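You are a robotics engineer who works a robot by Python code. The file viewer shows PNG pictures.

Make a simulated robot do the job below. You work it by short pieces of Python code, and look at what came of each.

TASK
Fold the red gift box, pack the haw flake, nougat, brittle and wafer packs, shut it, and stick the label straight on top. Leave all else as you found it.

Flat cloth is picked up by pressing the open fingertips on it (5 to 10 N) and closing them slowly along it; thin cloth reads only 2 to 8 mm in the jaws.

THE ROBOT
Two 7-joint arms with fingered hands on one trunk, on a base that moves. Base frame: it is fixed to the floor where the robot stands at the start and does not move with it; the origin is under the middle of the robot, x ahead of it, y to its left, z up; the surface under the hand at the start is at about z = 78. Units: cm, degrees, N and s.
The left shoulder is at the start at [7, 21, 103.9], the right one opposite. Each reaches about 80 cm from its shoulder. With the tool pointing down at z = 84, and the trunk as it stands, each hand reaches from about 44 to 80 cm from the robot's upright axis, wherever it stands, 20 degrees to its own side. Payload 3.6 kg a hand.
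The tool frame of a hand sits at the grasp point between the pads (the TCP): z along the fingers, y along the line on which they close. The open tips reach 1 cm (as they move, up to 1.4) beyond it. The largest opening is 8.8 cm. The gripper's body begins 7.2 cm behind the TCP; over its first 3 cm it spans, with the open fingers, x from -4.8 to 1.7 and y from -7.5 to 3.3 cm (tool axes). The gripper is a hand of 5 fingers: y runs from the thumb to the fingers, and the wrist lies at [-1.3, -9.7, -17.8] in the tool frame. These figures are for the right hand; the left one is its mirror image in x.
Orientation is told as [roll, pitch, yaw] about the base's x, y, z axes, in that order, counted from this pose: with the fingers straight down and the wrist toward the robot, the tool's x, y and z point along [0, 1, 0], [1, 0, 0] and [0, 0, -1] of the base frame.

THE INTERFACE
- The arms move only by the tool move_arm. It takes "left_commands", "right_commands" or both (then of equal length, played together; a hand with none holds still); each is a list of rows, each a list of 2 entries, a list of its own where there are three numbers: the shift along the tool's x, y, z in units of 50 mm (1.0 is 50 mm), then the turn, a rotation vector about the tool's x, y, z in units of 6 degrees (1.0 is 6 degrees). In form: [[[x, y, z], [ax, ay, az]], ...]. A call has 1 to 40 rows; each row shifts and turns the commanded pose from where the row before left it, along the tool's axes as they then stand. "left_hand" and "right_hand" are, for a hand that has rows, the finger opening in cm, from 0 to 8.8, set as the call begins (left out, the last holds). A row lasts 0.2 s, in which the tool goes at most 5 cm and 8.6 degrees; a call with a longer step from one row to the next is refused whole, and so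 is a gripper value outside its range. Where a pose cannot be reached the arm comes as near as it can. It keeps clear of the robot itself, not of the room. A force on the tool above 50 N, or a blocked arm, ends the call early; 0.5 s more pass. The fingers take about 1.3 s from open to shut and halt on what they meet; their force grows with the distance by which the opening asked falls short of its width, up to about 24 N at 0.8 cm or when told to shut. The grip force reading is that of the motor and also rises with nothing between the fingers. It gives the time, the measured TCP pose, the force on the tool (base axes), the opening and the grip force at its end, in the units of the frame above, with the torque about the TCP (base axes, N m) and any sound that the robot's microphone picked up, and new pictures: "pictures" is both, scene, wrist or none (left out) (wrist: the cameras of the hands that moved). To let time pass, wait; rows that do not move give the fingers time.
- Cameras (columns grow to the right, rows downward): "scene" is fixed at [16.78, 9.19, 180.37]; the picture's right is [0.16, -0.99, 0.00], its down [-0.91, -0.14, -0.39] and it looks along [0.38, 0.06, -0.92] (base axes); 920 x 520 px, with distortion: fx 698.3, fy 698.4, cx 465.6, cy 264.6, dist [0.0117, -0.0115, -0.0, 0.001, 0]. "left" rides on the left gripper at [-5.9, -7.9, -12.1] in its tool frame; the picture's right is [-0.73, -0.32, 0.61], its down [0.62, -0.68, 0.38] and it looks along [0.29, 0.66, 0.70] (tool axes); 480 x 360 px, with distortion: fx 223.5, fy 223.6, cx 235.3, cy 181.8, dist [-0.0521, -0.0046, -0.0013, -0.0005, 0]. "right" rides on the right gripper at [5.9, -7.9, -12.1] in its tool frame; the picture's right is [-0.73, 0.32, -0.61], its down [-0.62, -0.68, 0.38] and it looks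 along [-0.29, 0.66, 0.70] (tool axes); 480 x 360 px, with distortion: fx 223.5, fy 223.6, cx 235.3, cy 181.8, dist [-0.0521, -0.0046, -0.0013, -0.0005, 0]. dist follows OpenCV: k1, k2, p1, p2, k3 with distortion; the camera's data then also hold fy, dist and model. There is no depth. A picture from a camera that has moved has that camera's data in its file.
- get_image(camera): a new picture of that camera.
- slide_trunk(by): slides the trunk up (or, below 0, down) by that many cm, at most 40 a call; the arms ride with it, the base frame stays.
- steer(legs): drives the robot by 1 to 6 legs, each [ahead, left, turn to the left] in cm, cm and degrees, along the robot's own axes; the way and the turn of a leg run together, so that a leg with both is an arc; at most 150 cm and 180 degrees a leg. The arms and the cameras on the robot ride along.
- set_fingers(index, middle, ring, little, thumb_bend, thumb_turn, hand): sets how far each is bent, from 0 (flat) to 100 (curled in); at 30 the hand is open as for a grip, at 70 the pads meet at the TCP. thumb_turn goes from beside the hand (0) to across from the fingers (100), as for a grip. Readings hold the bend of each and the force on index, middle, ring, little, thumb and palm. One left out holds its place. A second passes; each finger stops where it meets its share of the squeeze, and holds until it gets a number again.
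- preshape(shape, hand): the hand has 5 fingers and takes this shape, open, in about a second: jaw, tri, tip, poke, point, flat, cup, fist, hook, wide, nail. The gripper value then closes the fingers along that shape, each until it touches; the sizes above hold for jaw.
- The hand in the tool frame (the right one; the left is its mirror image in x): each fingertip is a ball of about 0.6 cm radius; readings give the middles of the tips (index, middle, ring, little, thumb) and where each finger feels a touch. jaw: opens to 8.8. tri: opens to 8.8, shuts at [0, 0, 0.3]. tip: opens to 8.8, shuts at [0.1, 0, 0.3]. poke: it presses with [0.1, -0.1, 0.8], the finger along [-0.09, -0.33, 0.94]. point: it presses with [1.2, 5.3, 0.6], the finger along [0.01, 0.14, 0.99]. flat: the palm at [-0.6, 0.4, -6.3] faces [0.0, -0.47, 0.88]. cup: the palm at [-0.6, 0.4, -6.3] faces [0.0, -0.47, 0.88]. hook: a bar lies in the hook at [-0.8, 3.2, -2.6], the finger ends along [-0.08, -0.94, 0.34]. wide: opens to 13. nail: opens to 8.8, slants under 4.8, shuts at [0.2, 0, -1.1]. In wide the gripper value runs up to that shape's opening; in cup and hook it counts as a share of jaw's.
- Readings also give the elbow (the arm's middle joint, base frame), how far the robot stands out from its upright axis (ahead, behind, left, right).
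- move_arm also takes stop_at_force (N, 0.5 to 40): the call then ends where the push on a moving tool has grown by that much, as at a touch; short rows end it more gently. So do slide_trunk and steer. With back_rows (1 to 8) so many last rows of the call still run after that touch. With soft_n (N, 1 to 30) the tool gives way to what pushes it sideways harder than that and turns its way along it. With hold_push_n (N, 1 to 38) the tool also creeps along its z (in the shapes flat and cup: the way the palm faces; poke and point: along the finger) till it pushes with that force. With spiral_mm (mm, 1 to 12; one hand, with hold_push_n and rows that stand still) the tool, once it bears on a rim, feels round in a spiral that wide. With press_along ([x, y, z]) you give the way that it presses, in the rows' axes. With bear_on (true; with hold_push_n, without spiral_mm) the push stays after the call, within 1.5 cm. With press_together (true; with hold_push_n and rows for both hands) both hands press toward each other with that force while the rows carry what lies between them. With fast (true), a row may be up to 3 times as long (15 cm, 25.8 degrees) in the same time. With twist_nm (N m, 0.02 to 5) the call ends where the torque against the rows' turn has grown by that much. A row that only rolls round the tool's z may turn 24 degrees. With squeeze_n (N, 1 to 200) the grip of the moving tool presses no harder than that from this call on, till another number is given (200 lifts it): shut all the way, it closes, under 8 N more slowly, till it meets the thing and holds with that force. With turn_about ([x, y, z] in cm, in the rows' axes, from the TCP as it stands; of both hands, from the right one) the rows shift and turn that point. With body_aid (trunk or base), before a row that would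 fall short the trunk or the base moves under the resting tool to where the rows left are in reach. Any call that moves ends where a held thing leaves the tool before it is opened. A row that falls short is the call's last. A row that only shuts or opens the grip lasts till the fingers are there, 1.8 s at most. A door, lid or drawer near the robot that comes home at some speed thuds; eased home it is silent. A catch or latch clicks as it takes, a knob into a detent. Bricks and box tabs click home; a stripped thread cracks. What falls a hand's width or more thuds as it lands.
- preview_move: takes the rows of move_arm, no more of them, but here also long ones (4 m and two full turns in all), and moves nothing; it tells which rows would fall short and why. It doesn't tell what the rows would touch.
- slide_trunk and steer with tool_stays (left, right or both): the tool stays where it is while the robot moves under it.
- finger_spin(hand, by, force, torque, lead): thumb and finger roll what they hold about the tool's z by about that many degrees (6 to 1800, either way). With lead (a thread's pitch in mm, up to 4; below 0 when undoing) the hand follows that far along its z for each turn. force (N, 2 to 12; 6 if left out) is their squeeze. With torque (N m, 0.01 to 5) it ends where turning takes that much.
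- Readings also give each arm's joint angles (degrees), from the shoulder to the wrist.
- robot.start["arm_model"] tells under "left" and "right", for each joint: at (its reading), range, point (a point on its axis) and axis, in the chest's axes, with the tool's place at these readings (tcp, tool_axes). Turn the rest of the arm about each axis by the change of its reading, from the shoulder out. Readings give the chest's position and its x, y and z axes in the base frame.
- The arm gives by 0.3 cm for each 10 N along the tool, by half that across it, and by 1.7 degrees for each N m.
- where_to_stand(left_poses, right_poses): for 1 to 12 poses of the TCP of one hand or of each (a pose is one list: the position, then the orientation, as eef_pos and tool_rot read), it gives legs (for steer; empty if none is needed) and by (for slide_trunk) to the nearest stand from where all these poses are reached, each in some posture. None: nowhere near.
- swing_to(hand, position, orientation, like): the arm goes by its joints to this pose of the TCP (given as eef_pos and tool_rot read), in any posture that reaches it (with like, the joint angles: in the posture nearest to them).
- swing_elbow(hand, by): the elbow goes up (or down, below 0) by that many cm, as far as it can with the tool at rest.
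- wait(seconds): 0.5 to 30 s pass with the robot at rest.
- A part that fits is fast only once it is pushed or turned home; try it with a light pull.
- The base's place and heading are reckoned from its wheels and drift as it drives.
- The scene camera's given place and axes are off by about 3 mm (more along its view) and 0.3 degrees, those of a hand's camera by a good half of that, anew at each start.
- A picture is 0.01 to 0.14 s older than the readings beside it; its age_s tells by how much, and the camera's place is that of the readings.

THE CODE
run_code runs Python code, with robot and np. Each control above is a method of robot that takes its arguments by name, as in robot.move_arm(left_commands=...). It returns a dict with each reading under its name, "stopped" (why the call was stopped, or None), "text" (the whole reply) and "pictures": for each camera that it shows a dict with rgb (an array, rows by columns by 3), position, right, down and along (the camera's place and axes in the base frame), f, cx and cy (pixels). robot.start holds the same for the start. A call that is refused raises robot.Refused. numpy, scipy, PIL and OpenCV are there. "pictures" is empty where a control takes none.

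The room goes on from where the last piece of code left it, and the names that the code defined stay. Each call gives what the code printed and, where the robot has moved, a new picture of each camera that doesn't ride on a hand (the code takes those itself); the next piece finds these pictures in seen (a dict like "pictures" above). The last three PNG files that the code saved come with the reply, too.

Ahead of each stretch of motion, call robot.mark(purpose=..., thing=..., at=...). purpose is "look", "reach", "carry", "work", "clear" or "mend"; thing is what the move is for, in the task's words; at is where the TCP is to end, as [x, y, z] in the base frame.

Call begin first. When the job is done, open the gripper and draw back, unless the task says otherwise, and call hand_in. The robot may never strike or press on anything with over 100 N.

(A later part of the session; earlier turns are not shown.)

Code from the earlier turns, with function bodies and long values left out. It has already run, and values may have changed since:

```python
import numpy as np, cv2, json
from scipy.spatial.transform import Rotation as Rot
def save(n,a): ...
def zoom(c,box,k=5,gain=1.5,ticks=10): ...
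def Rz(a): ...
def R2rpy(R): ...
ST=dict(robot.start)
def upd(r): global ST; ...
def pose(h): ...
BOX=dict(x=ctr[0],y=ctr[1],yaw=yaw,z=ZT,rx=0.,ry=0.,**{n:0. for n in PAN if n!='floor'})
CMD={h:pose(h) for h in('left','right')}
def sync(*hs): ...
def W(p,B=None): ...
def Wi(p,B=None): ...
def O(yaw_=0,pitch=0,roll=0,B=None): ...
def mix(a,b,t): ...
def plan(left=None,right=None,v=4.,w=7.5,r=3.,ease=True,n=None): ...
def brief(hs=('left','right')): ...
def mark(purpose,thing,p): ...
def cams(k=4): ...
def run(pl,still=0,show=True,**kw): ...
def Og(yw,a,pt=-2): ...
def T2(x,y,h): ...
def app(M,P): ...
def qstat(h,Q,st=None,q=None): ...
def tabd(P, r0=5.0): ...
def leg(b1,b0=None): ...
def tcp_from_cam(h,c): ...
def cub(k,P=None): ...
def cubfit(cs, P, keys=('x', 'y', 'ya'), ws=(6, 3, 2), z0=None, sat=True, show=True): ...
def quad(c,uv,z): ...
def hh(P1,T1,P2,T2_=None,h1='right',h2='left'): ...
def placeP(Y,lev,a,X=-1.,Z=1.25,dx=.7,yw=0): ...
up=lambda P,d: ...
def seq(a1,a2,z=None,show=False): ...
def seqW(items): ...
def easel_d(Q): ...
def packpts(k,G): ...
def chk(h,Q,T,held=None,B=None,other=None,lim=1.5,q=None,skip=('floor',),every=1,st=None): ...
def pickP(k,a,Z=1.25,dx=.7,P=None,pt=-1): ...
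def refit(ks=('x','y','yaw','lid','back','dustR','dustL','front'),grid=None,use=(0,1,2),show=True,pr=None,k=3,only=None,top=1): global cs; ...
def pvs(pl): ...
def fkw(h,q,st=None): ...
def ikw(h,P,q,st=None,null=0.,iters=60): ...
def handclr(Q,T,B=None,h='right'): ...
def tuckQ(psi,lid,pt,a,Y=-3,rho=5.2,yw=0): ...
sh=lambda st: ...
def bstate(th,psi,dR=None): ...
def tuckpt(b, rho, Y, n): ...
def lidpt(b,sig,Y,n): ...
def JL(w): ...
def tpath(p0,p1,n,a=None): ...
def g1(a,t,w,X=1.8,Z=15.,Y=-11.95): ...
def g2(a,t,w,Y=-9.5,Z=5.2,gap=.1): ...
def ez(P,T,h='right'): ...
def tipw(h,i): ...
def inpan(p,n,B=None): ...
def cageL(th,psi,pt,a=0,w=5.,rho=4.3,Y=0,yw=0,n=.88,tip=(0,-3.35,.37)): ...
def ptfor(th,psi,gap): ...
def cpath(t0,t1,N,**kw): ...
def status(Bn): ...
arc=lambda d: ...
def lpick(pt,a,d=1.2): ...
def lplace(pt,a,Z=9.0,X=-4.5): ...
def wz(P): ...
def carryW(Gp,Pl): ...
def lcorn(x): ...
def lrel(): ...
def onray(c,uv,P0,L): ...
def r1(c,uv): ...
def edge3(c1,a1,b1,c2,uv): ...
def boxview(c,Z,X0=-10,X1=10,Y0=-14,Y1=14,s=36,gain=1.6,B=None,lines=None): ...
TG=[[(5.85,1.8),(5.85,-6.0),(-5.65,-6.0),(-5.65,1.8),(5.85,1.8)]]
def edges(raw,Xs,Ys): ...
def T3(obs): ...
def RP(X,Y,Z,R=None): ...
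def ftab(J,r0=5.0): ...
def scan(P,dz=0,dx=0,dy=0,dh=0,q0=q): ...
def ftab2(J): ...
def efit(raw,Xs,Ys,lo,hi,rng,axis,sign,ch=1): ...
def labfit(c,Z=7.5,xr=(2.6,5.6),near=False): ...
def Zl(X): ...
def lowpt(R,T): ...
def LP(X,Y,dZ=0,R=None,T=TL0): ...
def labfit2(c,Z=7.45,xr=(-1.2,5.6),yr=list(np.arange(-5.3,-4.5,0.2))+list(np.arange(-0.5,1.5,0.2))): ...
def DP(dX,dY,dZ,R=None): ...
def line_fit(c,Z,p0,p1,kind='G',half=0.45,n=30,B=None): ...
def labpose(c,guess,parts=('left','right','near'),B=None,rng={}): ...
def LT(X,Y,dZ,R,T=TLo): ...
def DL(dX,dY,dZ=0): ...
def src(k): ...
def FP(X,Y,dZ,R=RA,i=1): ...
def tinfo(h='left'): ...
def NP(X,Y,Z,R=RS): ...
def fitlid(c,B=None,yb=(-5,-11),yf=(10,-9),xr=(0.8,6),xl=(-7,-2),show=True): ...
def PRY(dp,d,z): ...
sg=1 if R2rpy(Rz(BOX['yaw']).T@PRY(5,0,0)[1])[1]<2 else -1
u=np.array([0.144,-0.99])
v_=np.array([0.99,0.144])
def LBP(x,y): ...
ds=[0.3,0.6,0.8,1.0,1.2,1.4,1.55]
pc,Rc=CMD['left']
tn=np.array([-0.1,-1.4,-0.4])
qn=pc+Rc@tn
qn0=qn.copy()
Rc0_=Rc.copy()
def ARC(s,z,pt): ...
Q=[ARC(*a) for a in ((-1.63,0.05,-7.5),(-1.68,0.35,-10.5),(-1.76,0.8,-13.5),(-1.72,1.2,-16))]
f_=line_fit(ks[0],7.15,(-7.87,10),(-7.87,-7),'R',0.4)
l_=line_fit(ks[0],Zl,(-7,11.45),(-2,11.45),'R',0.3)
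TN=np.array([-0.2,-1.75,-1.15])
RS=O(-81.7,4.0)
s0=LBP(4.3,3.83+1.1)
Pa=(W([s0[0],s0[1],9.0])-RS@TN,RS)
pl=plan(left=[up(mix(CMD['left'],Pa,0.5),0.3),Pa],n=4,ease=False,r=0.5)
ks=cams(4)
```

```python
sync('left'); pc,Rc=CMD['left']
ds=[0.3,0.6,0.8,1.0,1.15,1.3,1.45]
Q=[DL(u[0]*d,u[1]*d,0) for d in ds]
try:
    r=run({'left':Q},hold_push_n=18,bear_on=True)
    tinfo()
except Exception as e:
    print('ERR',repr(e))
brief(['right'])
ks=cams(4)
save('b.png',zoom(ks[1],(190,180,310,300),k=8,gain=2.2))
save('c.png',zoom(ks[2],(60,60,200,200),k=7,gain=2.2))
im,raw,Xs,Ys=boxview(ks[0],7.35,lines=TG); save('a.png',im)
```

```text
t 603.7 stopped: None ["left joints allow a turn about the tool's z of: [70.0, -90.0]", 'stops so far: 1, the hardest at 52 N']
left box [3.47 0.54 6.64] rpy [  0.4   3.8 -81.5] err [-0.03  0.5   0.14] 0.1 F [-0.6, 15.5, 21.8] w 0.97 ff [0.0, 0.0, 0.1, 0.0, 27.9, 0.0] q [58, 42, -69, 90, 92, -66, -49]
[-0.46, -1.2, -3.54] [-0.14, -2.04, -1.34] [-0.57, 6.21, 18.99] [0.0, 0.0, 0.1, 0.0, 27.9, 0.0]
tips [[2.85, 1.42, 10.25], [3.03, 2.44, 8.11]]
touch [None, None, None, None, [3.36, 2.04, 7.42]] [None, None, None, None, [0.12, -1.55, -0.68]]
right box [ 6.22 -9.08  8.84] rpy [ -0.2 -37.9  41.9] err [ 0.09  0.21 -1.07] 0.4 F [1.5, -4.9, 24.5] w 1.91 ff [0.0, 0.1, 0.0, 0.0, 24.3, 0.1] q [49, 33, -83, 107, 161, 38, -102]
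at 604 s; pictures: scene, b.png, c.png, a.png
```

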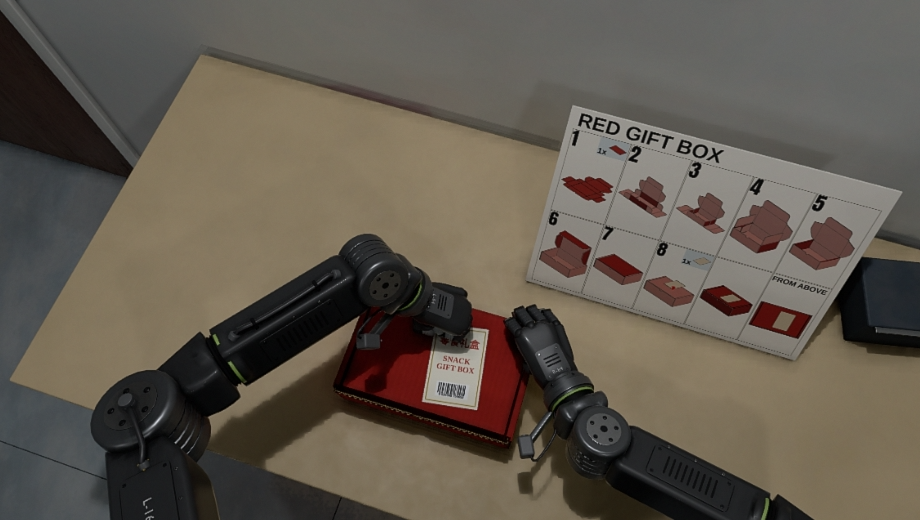

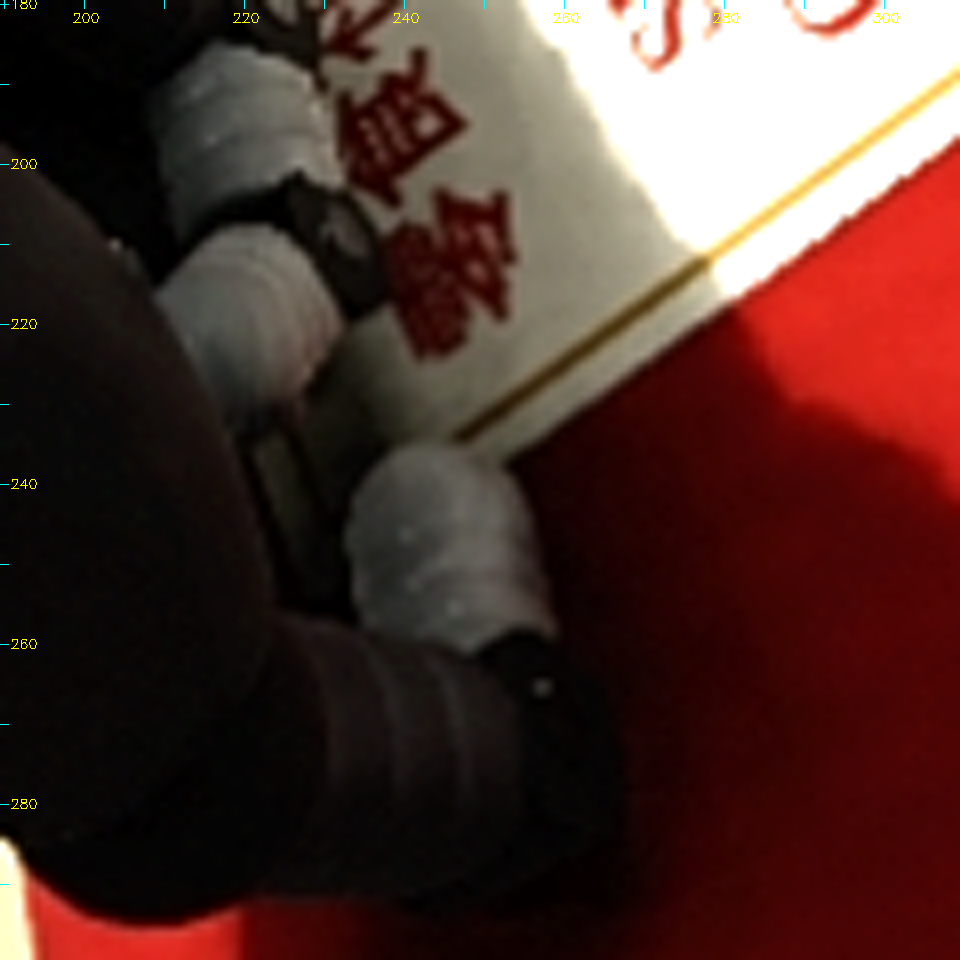

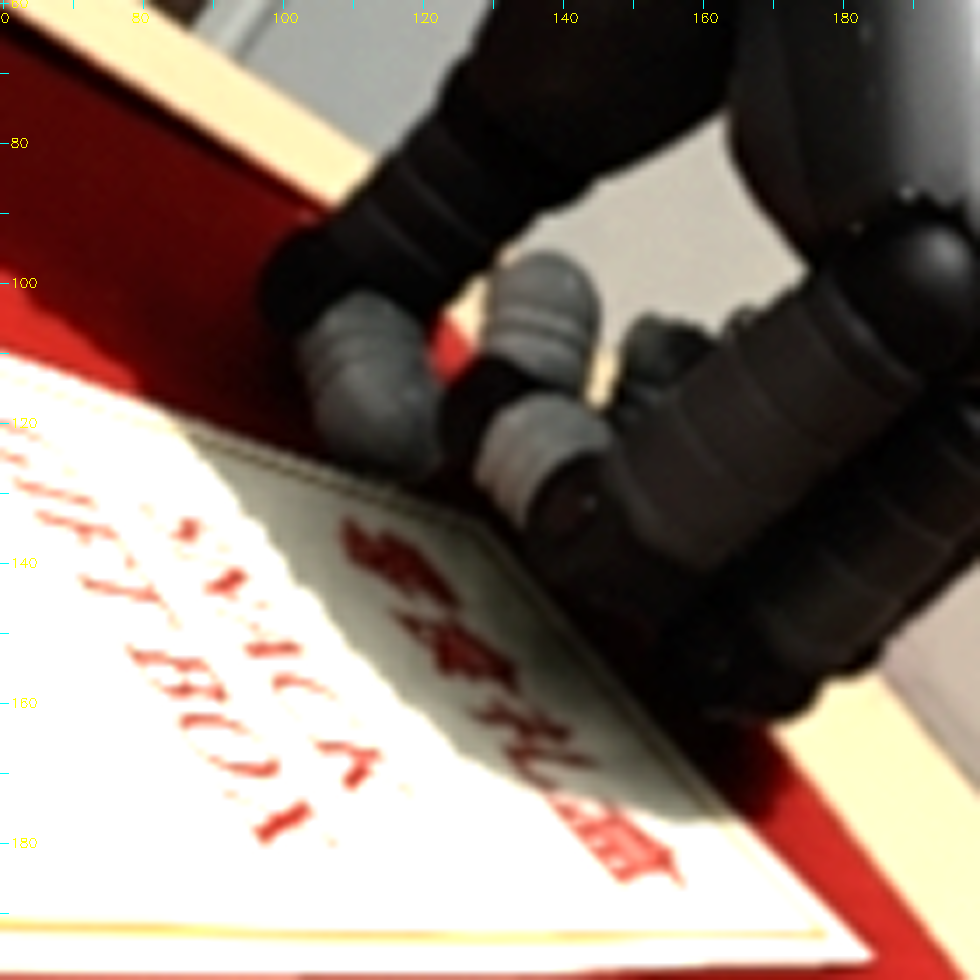

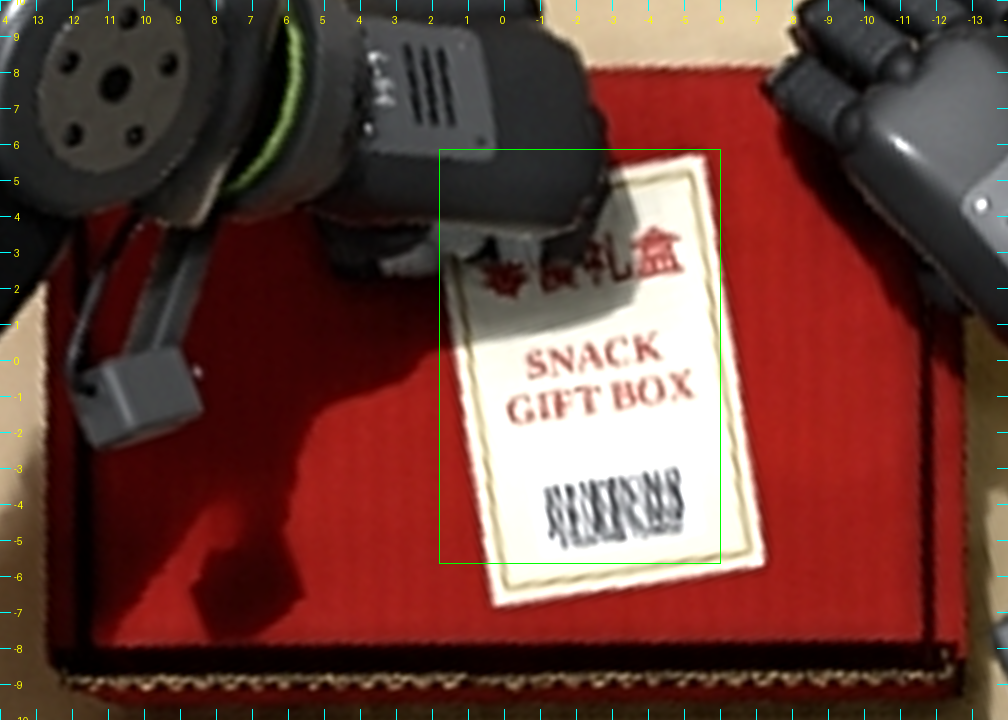

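```python
sync('left'); pc,Rc=CMD['left']
tn=np.array([-0.1,-1.55,-0.55]); qn0=pc+Rc@tn; Rc0_=Rc.copy()
def ARC(s,z,pt):
    R=Rc0_@Rot.from_rotvec([np.radians(sg*(3.8-pt)),0,0]).as_matrix(); d=s+2.05
    return (qn0+Rz(BOX['yaw'])@np.array([u[0]*d,u[1]*d,z+0.9])-R@tn,R)
Q=[ARC(*a) for a in ((-2.05,-0.6,0),(-2.03,-0.3,-4),(-2.0,0.05,-7.5),(-1.95,0.6,-10),(-1.82,1.05,-12))]
print([np.round(R2rpy(Rz(BOX['yaw']).T@P[1]),1).tolist() for P in Q],pvs({'left':Q}))
mark('mend','label',Q[-1][0])
try:
    r=run({'left':Q})
    tinfo(); print('left_touch' in r)
except Exception as e:
    print('ERR',repr(e))
ks=cams(4)
save('b.png',zoom(ks[1],(160,130,340,330),k=5,gain=1.8))
save('c.png',zoom(ks[2],(60,60,200,200),k=7,gain=1.8))
```

```text
[[0.4, 0.0, -81.5], [0.4, -4.0, -81.6], [0.4, -7.5, -81.6], [0.4, -10.0, -81.6], [0.4, -12.0, -81.6]] every row is in reach
t 605.3 stopped: None ["left joints allow a turn about the tool's z of: [80.0, -220.0]", 'stops so far: 1, the hardest at 52 N']
left box [ 3.53 -0.08  8.36] rpy [  0.1 -11.8 -81.6] err [-0.03 -0.27 -0.67] 0.4 F [0.5, 8.7, 3.1] w 1.3 ff [0.0, 0.0, 0.1, 0.0, 12.2, 0.1] q [51, 46, -60, 89, 105, -61, -62]
[-0.46, -1.2, -3.54] [-0.27, -2.3, -1.04] [-0.57, 6.21, 18.99] [0.0, 0.0, 0.1, 0.0, 12.2, 0.1]
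tips [[2.79, 1.73, 11.58], [2.9, 2.32, 8.9]]
touch [None, None, None, None, [3.02, 1.6, 8.4]] [None, None, None, None, [-0.26, -1.69, -0.4]]
True
at 605 s; pictures: scene, b.png, c.png
```

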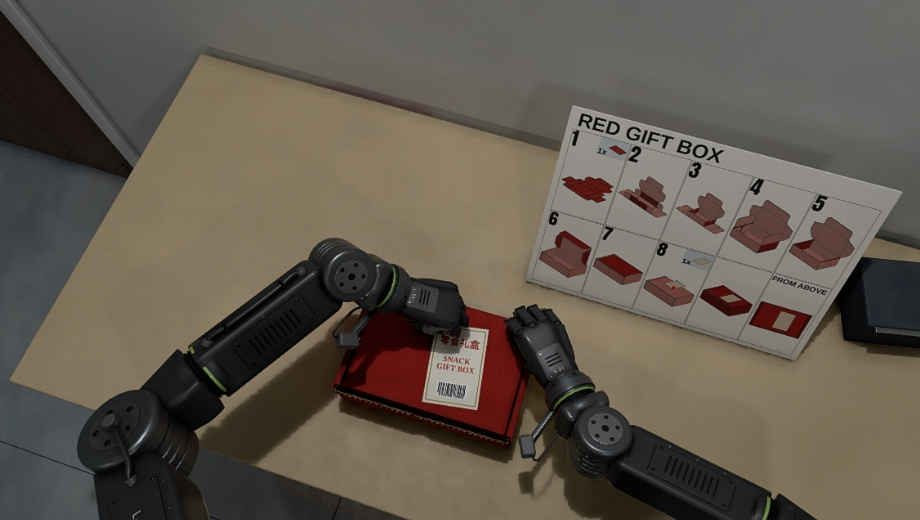

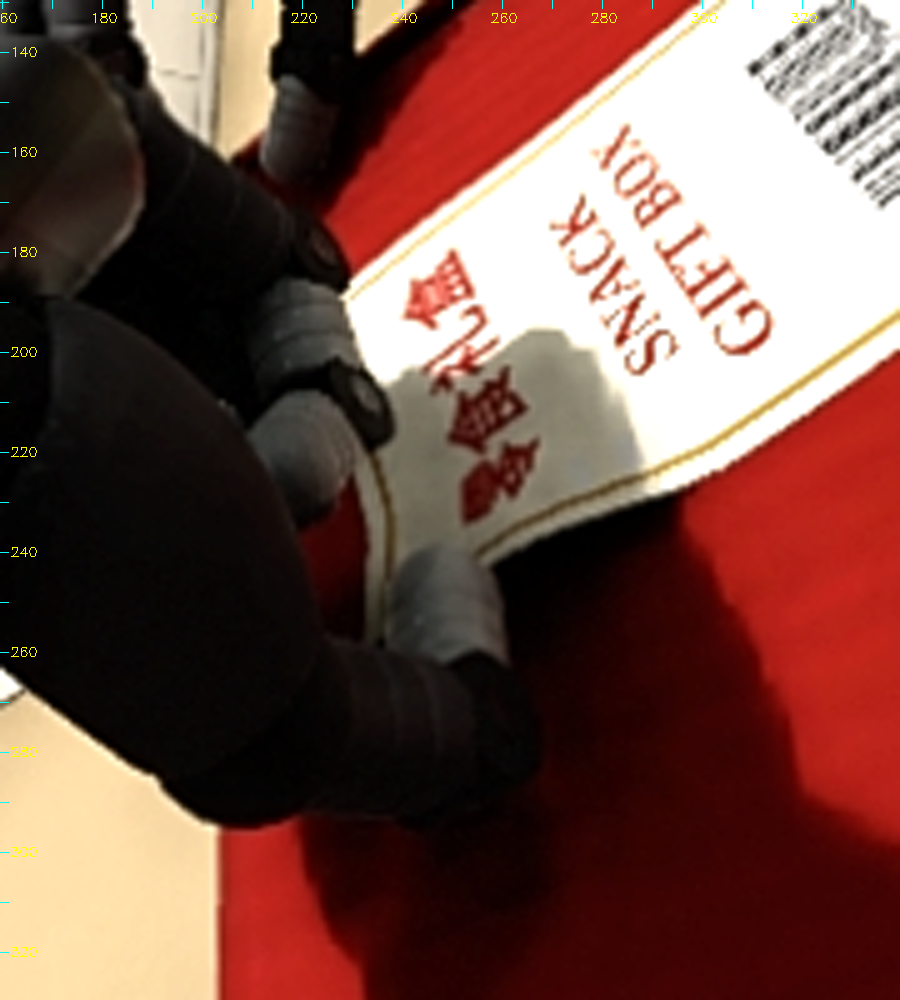

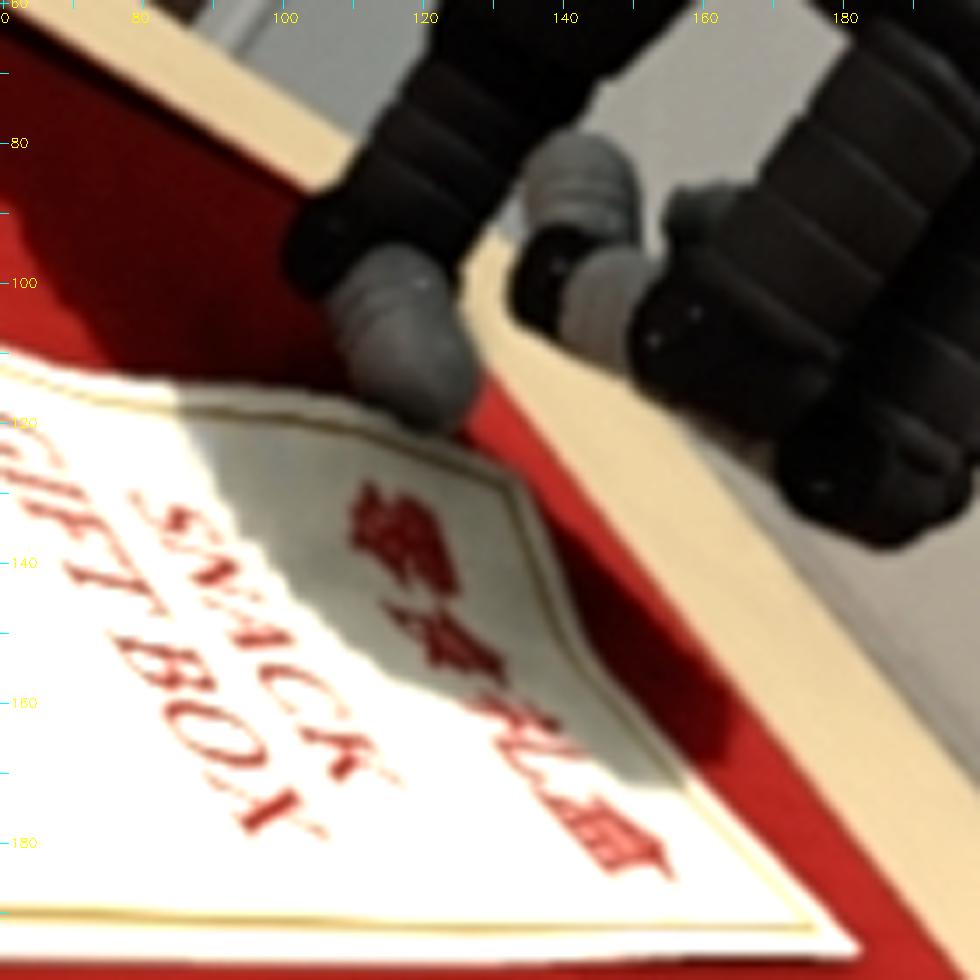

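```python
def nookinfo():
    if 'left_touch' not in r: print('NO TOUCH'); return None
    p,R=pose('left'); t=ST['left_touch'][4]
    if t is None: print('no thumb touch',ST['left_touch']); return None
    q=Wi(p+R@np.array(t)); H=LBP(3.8,1.28); s=(q[:2]-H)@u; z=q[2]-7.47
    F=Rz(BOX['yaw']).T@np.array(ST['left_contact_force'])
    print('s,z',round(s,2),round(z,2),'L',round(np.hypot(s,z),2),'beta',round(np.degrees(np.arctan2(z,-s))),'F angle',round(np.degrees(np.arctan2(F[2],-F[:2]@u))),'|F|',round(np.linalg.norm(F),1),'touch-centre',np.round(np.array(t)-ST['left_fingertips'][4],2))
    return s,z
def step(ds,dz,pt,n,beta,f,tn=None,**kw):
    sync('left'); pc,Rc=CMD['left']; p0=R2rpy(Rz(BOX['yaw']).T@Rc)[1]
    tn=np.array(ST['left_fingertips'][4])+np.array([0,0.55,0.55]) if tn is None else tn; q=pc+Rc@tn; Q=[]
    for k in range(1,n+1):
        t=k/n; R=Rc@Rot.from_rotvec([np.radians(sg*(p0-pt)*t),0,0]).as_matrix()
        Q.append((q+Rz(BOX['yaw'])@np.array([u[0]*ds*t,u[1]*ds*t,dz*t])-R@tn,R))
    if f:
        b=np.radians(beta); d=Rz(BOX['yaw'])@np.array([u[0]*np.cos(b),u[1]*np.cos(b),-np.sin(b)])
        kw.update(hold_push_n=f,press_along=(Q[len(Q)//2][1].T@d).tolist())
    return run({'left':Q},**kw)
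mark('mend','label',CMD['left'][0]+np.array([0,0,1.0]))
try:
    sync('left')
    r=run({'left':[CMD['left']]*3},left_hand=2.05)
    print(ST['left_fingertips']); ok=nookinfo()
    if ok:
        r=step(-0.1,0.7,-20,4,35,7); nookinfo()
except Exception as e:
    print('ERR',repr(e))
ks=cams(4)
save('b.png',zoom(ks[1],(160,130,340,330),k=5,gain=1.8))
save('c.png',zoom(ks[2],(60,60,200,200),k=7,gain=1.8))
```

```text
t 606.8 stopped: None ["left joints allow a turn about the tool's z of: [80.0, -220.0]", 'stops so far: 1, the hardest at 52 N']
left box [ 3.49 -0.5   8.09] rpy [  0.  -11.9 -81.6] err [-0.1  -0.41 -0.27] 0.1 F [0.8, -0.1, 0.4] w 1.96 ff [0.0, 0.1, 0.0, 0.0, 0.1, 0.0] q [51, 45, -60, 89, 105, -61, -62]
[[-0.2, 1.73, -0.96], [0.77, -0.27, -3.94], [2.09, -0.55, -4.57], [3.06, -0.67, -5.19], [-0.22, -1.58, -1.14]]
NO TOUCH
at 607 s; pictures: scene, b.png, c.png
```

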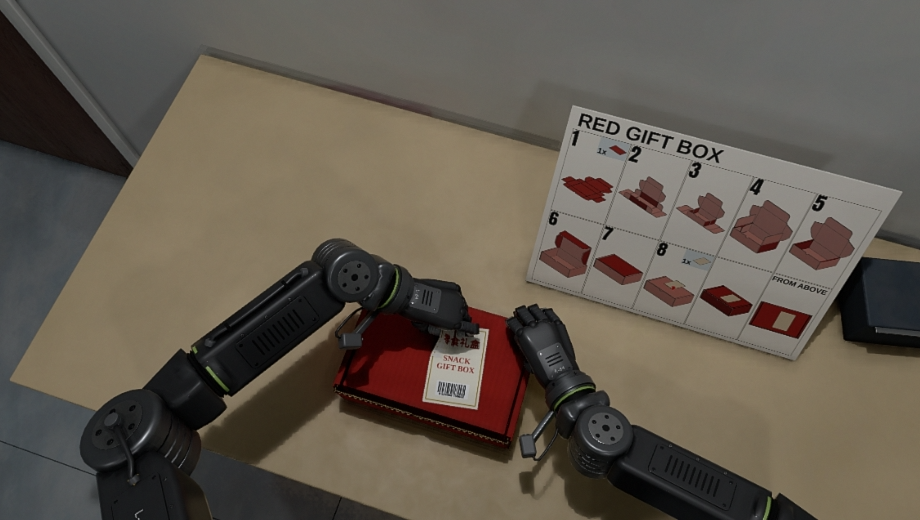

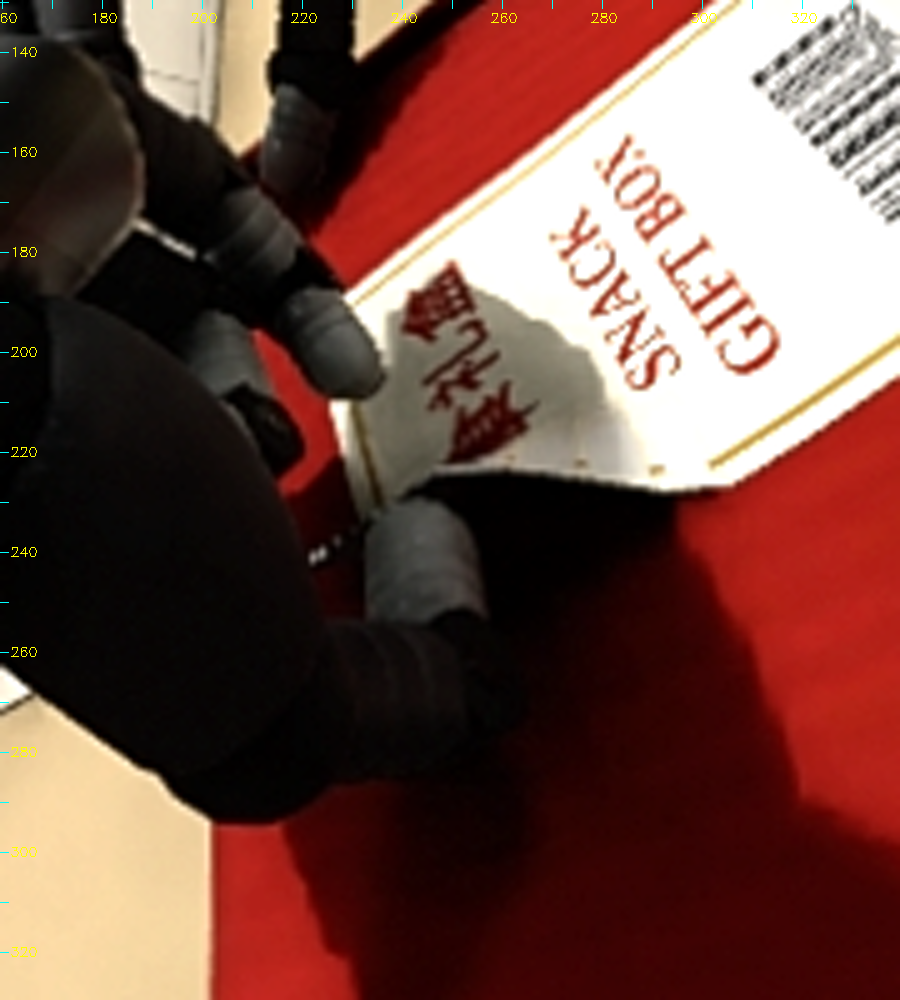

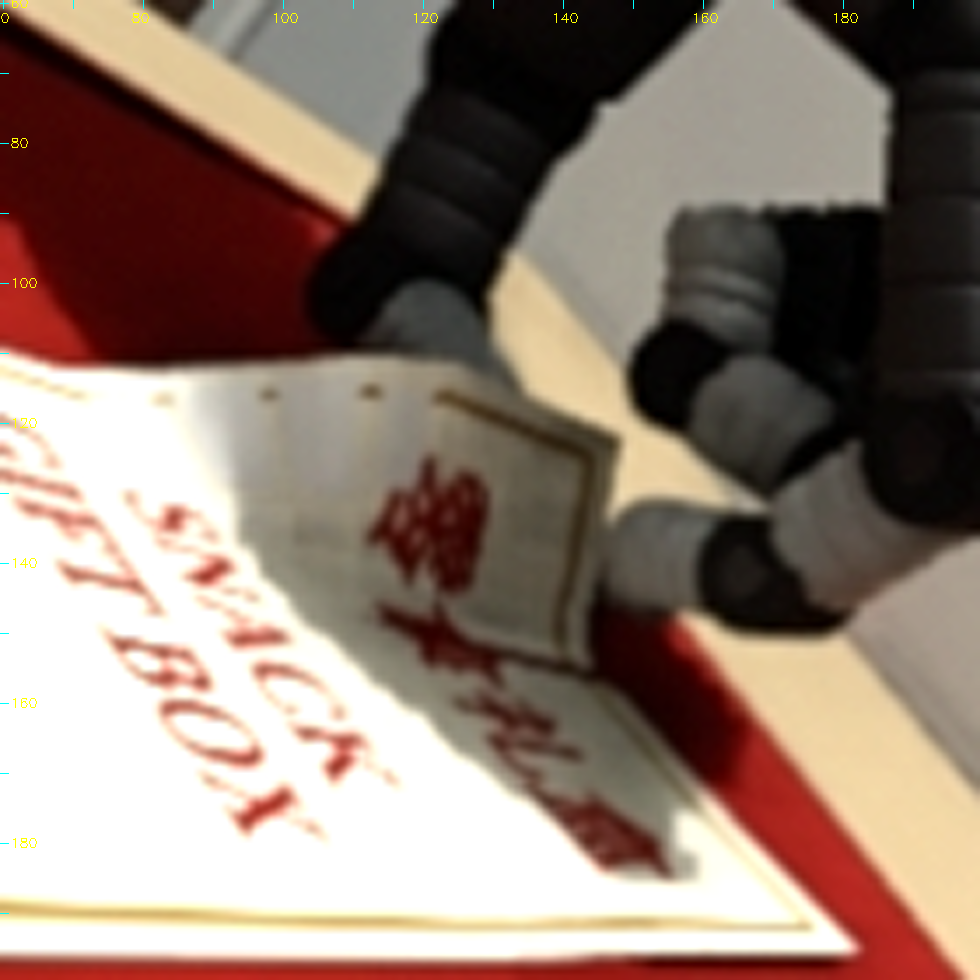

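```python
print('thumb',np.round(Wi(tipw('left',4)),2),'index',np.round(Wi(tipw('left',0)),2),'hinge',LBP(3.8,1.28))
sync('left'); pc,Rc=CMD['left']
Q=[DL(u[0]*0.05,u[1]*0.05,-0.12),DL(u[0]*0.1,u[1]*0.1,-0.22)]
mark('mend','label',Q[-1][0])
try:
    r=run({'left':Q},still=6,left_hand=0.0,squeeze_n=15)
    tinfo(); print(ST['left_gripper_force'],ST['left_grip_width'])
except Exception as e:
    print('ERR',repr(e))
ks=cams(4)
save('b.png',zoom(ks[1],(160,130,340,330),k=5,gain=1.8))
save('c.png',zoom(ks[2],(60,60,200,200),k=7,gain=1.8))
im,raw,Xs,Ys=boxview(ks[0],7.35,lines=TG); save('a.png',im)
```

```text
thumb [3.01 1.23 8.88] index [ 3.51 -2.01  9.38] hinge [ 2.92768 -0.7856 ]
t 609.0 stopped: None ["left joints allow a turn about the tool's z of: [80.0, -220.0]", 'stops so far: 1, the hardest at 52 N']
left box [ 3.47 -0.59  7.9 ] rpy [  0.  -11.9 -81.5] err [-0.03  0.02  0.03] 0.1 F [-2.0, -3.1, 0.0] w 0.0 ff [14.8, 0.0, 0.0, 0.0, 11.9, 0.1] q [51, 45, -60, 89, 105, -61, -62]
[-0.37, 0.25, -0.93] [-0.16, -0.58, -1.23] [-0.35, -0.63, 0.32] [14.8, 0.0, 0.0, 0.0, 11.9, 0.1]
tips [[3.12, -0.69, 8.86], [3.19, 0.2, 8.98]]
touch [[3.4, -0.38, 8.48], None, None, None, [3.44, -0.4, 8.69]] [[-0.04, -0.09, -0.62], None, None, None, [-0.01, -0.02, -0.81]]
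14.7 0.0
at 609 s; pictures: scene, b.png, c.png, a.png
```

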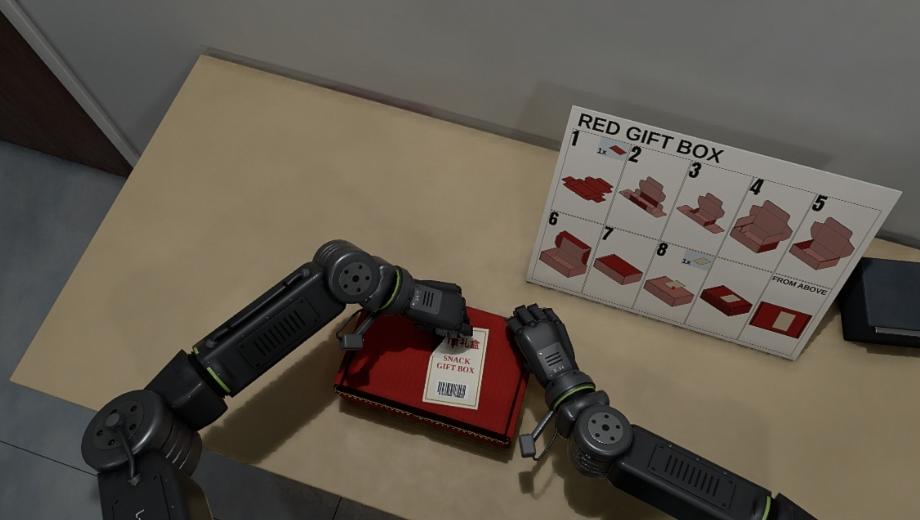

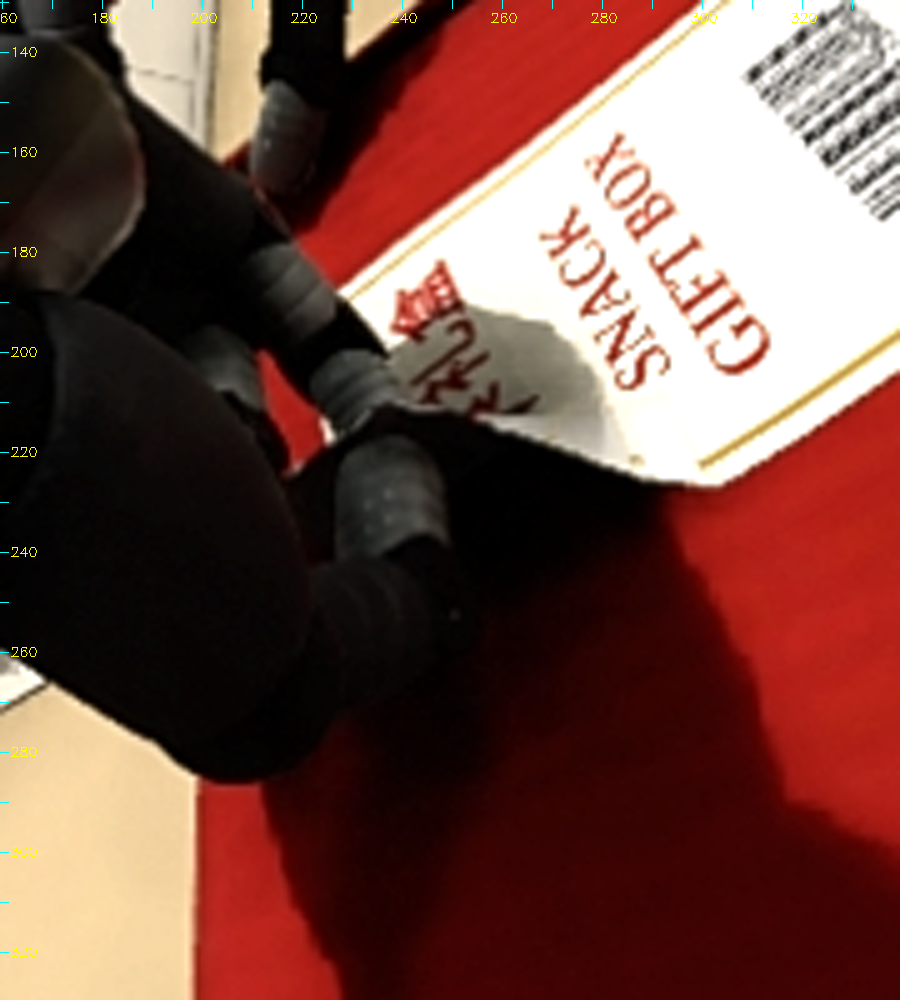

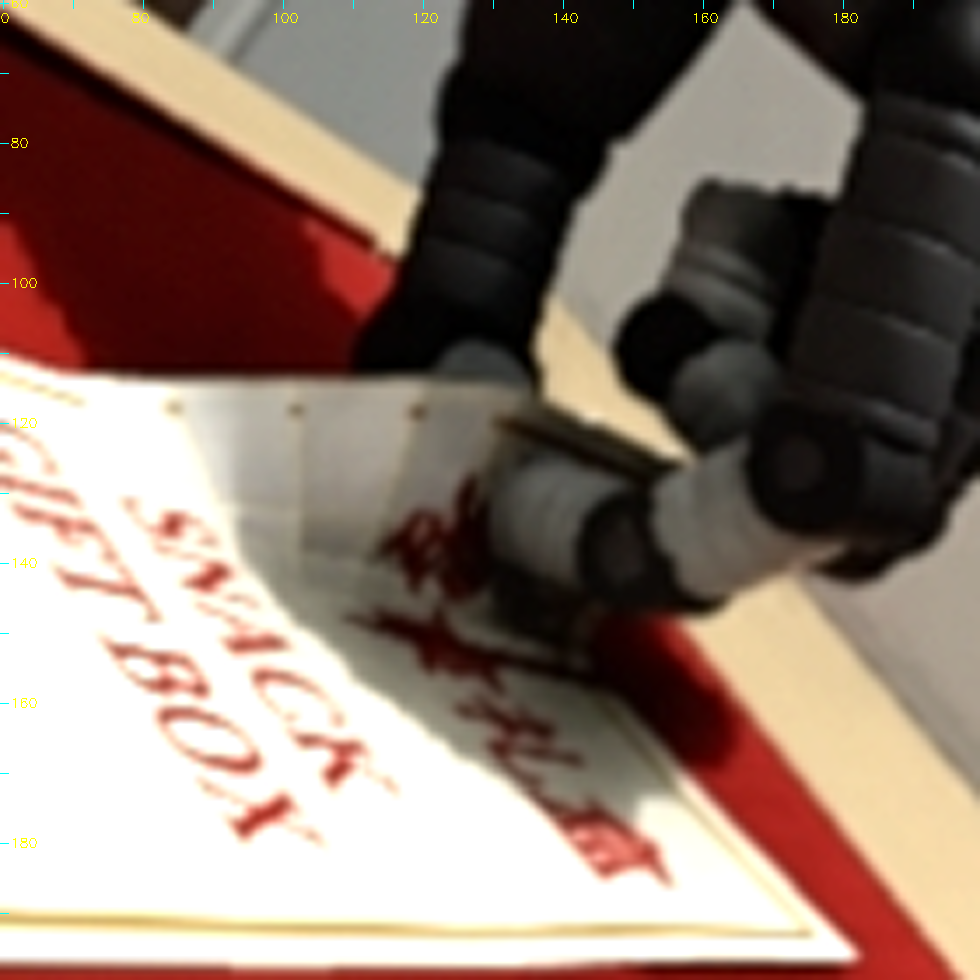

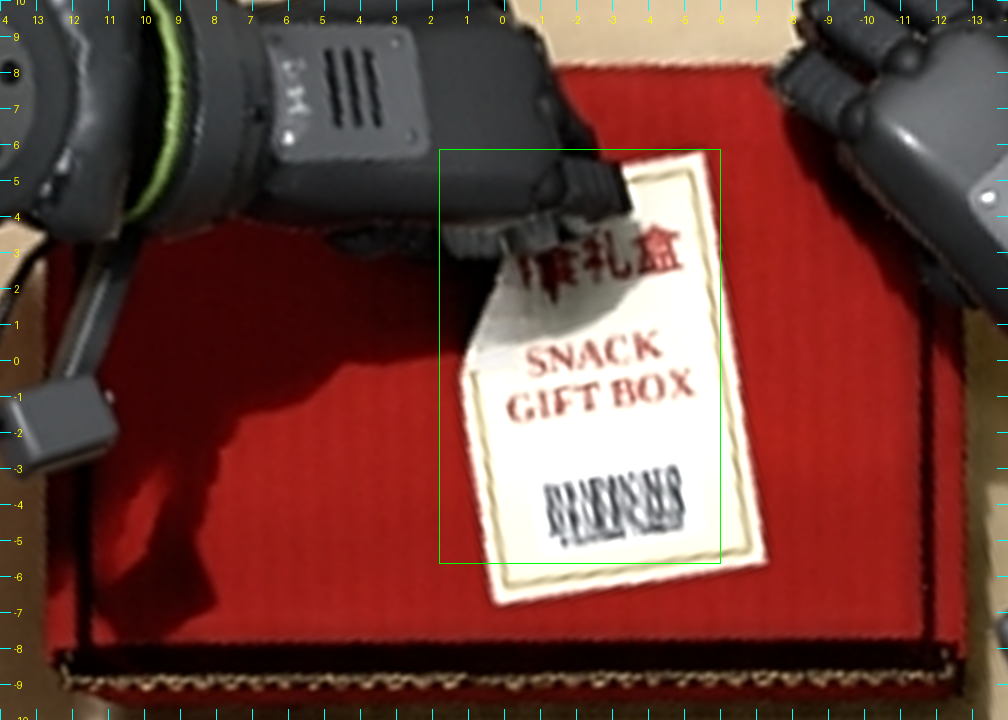

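```python
sync('left'); pc,Rc=CMD['left']
tp=np.array([-0.1,-0.1,-0.85]); qp=pc+Rc@tp; Rp0=Rc.copy(); qp0=qp.copy()
axL=Rz(BOX['yaw'])@np.array([-u[0],-u[1],0])   # label +y (left)
vL=Rz(BOX['yaw'])@np.array([v_[0],v_[1],0])
def PEEL(dx,dy,dz,roll):
    R=Rot.from_rotvec(-np.radians(roll)*axL).as_matrix()@Rp0
    return (qp0+vL*dx+axL*dy+np.array([0,0,dz])-R@tp,R)
print((Rot.from_rotvec(-np.radians(20)*axL).as_matrix()@vL).round(2))
Q=[PEEL(-0.07*k-0.004*k*k,-0.04*min(k,3),0.2*k,2.5*k) for k in range(1,9)]
print(pvs({'left':Q}))
mark('mend','label',Q[-1][0])
try:
    r=run({'left':Q},stop_at_force=7)
    tinfo(); print(r.get('heard'))
except Exception as e:
    print('ERR',repr(e))
brief(['right'])
ks=cams(4)
save('b.png',zoom(ks[1],(160,130,380,330),k=5,gain=1.8))
save('c.png',zoom(ks[2],(0,40,220,220),k=5,gain=1.5))
im,raw,Xs,Ys=boxview(ks[0],7.35,lines=TG); save('a.png',im)
```

```text
[ 0.94 -0.    0.34]
every row is in reach
t 610.7 stopped: stopped in row 6 (left hand): the force on the tool changed by as much as was asked; the commanded pose now lies on the row's line, as far along as the tool got ["left joints allow a turn about the tool's z of: [140.0, -100.0]", 'stops so far: 1, the hardest at 52 N', "stopped in row 6 (left hand): the force on the tool changed by as much as was asked; the commanded pose now lies on the row's line, as far along as the tool got"]
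left box [ 3.56 -0.65  8.5 ] rpy [  9.2 -12.2 -83.4] err [ 0.63  0.04 -1.08] 11.0 F [0.2, -0.6, -0.6] w 0.0 ff [13.0, 0.0, 0.0, 0.1, 12.7, 0.0] q [48, 49, -59, 96, 100, -54, -63]
[-0.37, 0.25, -0.93] [-0.2, -0.65, -1.1] [-0.35, -0.63, 0.32] [13.0, 0.0, 0.0, 0.1, 12.7, 0.0]
tips [[3.06, -0.77, 9.39], [3.1, 0.16, 9.39]]
touch [[3.32, -0.47, 9.15], None, None, None, [3.39, -0.34, 9.17]] [[-0.11, -0.07, -0.71], None, None, None, [-0.02, -0.18, -0.74]]
None
right box [ 6.24 -9.22  8.69] rpy [  0.1 -37.9  41.7] err [ 0.09  0.07 -1.22] 0.3 F [0.4, -2.9, 23.7] w 1.92 ff [0.0, 0.0, 0.0, 0.0, 23.9, 0.0] q [49, 33, -83, 108, 162, 38, -102]
at 611 s; pictures: scene, b.png, c.png, a.png
```

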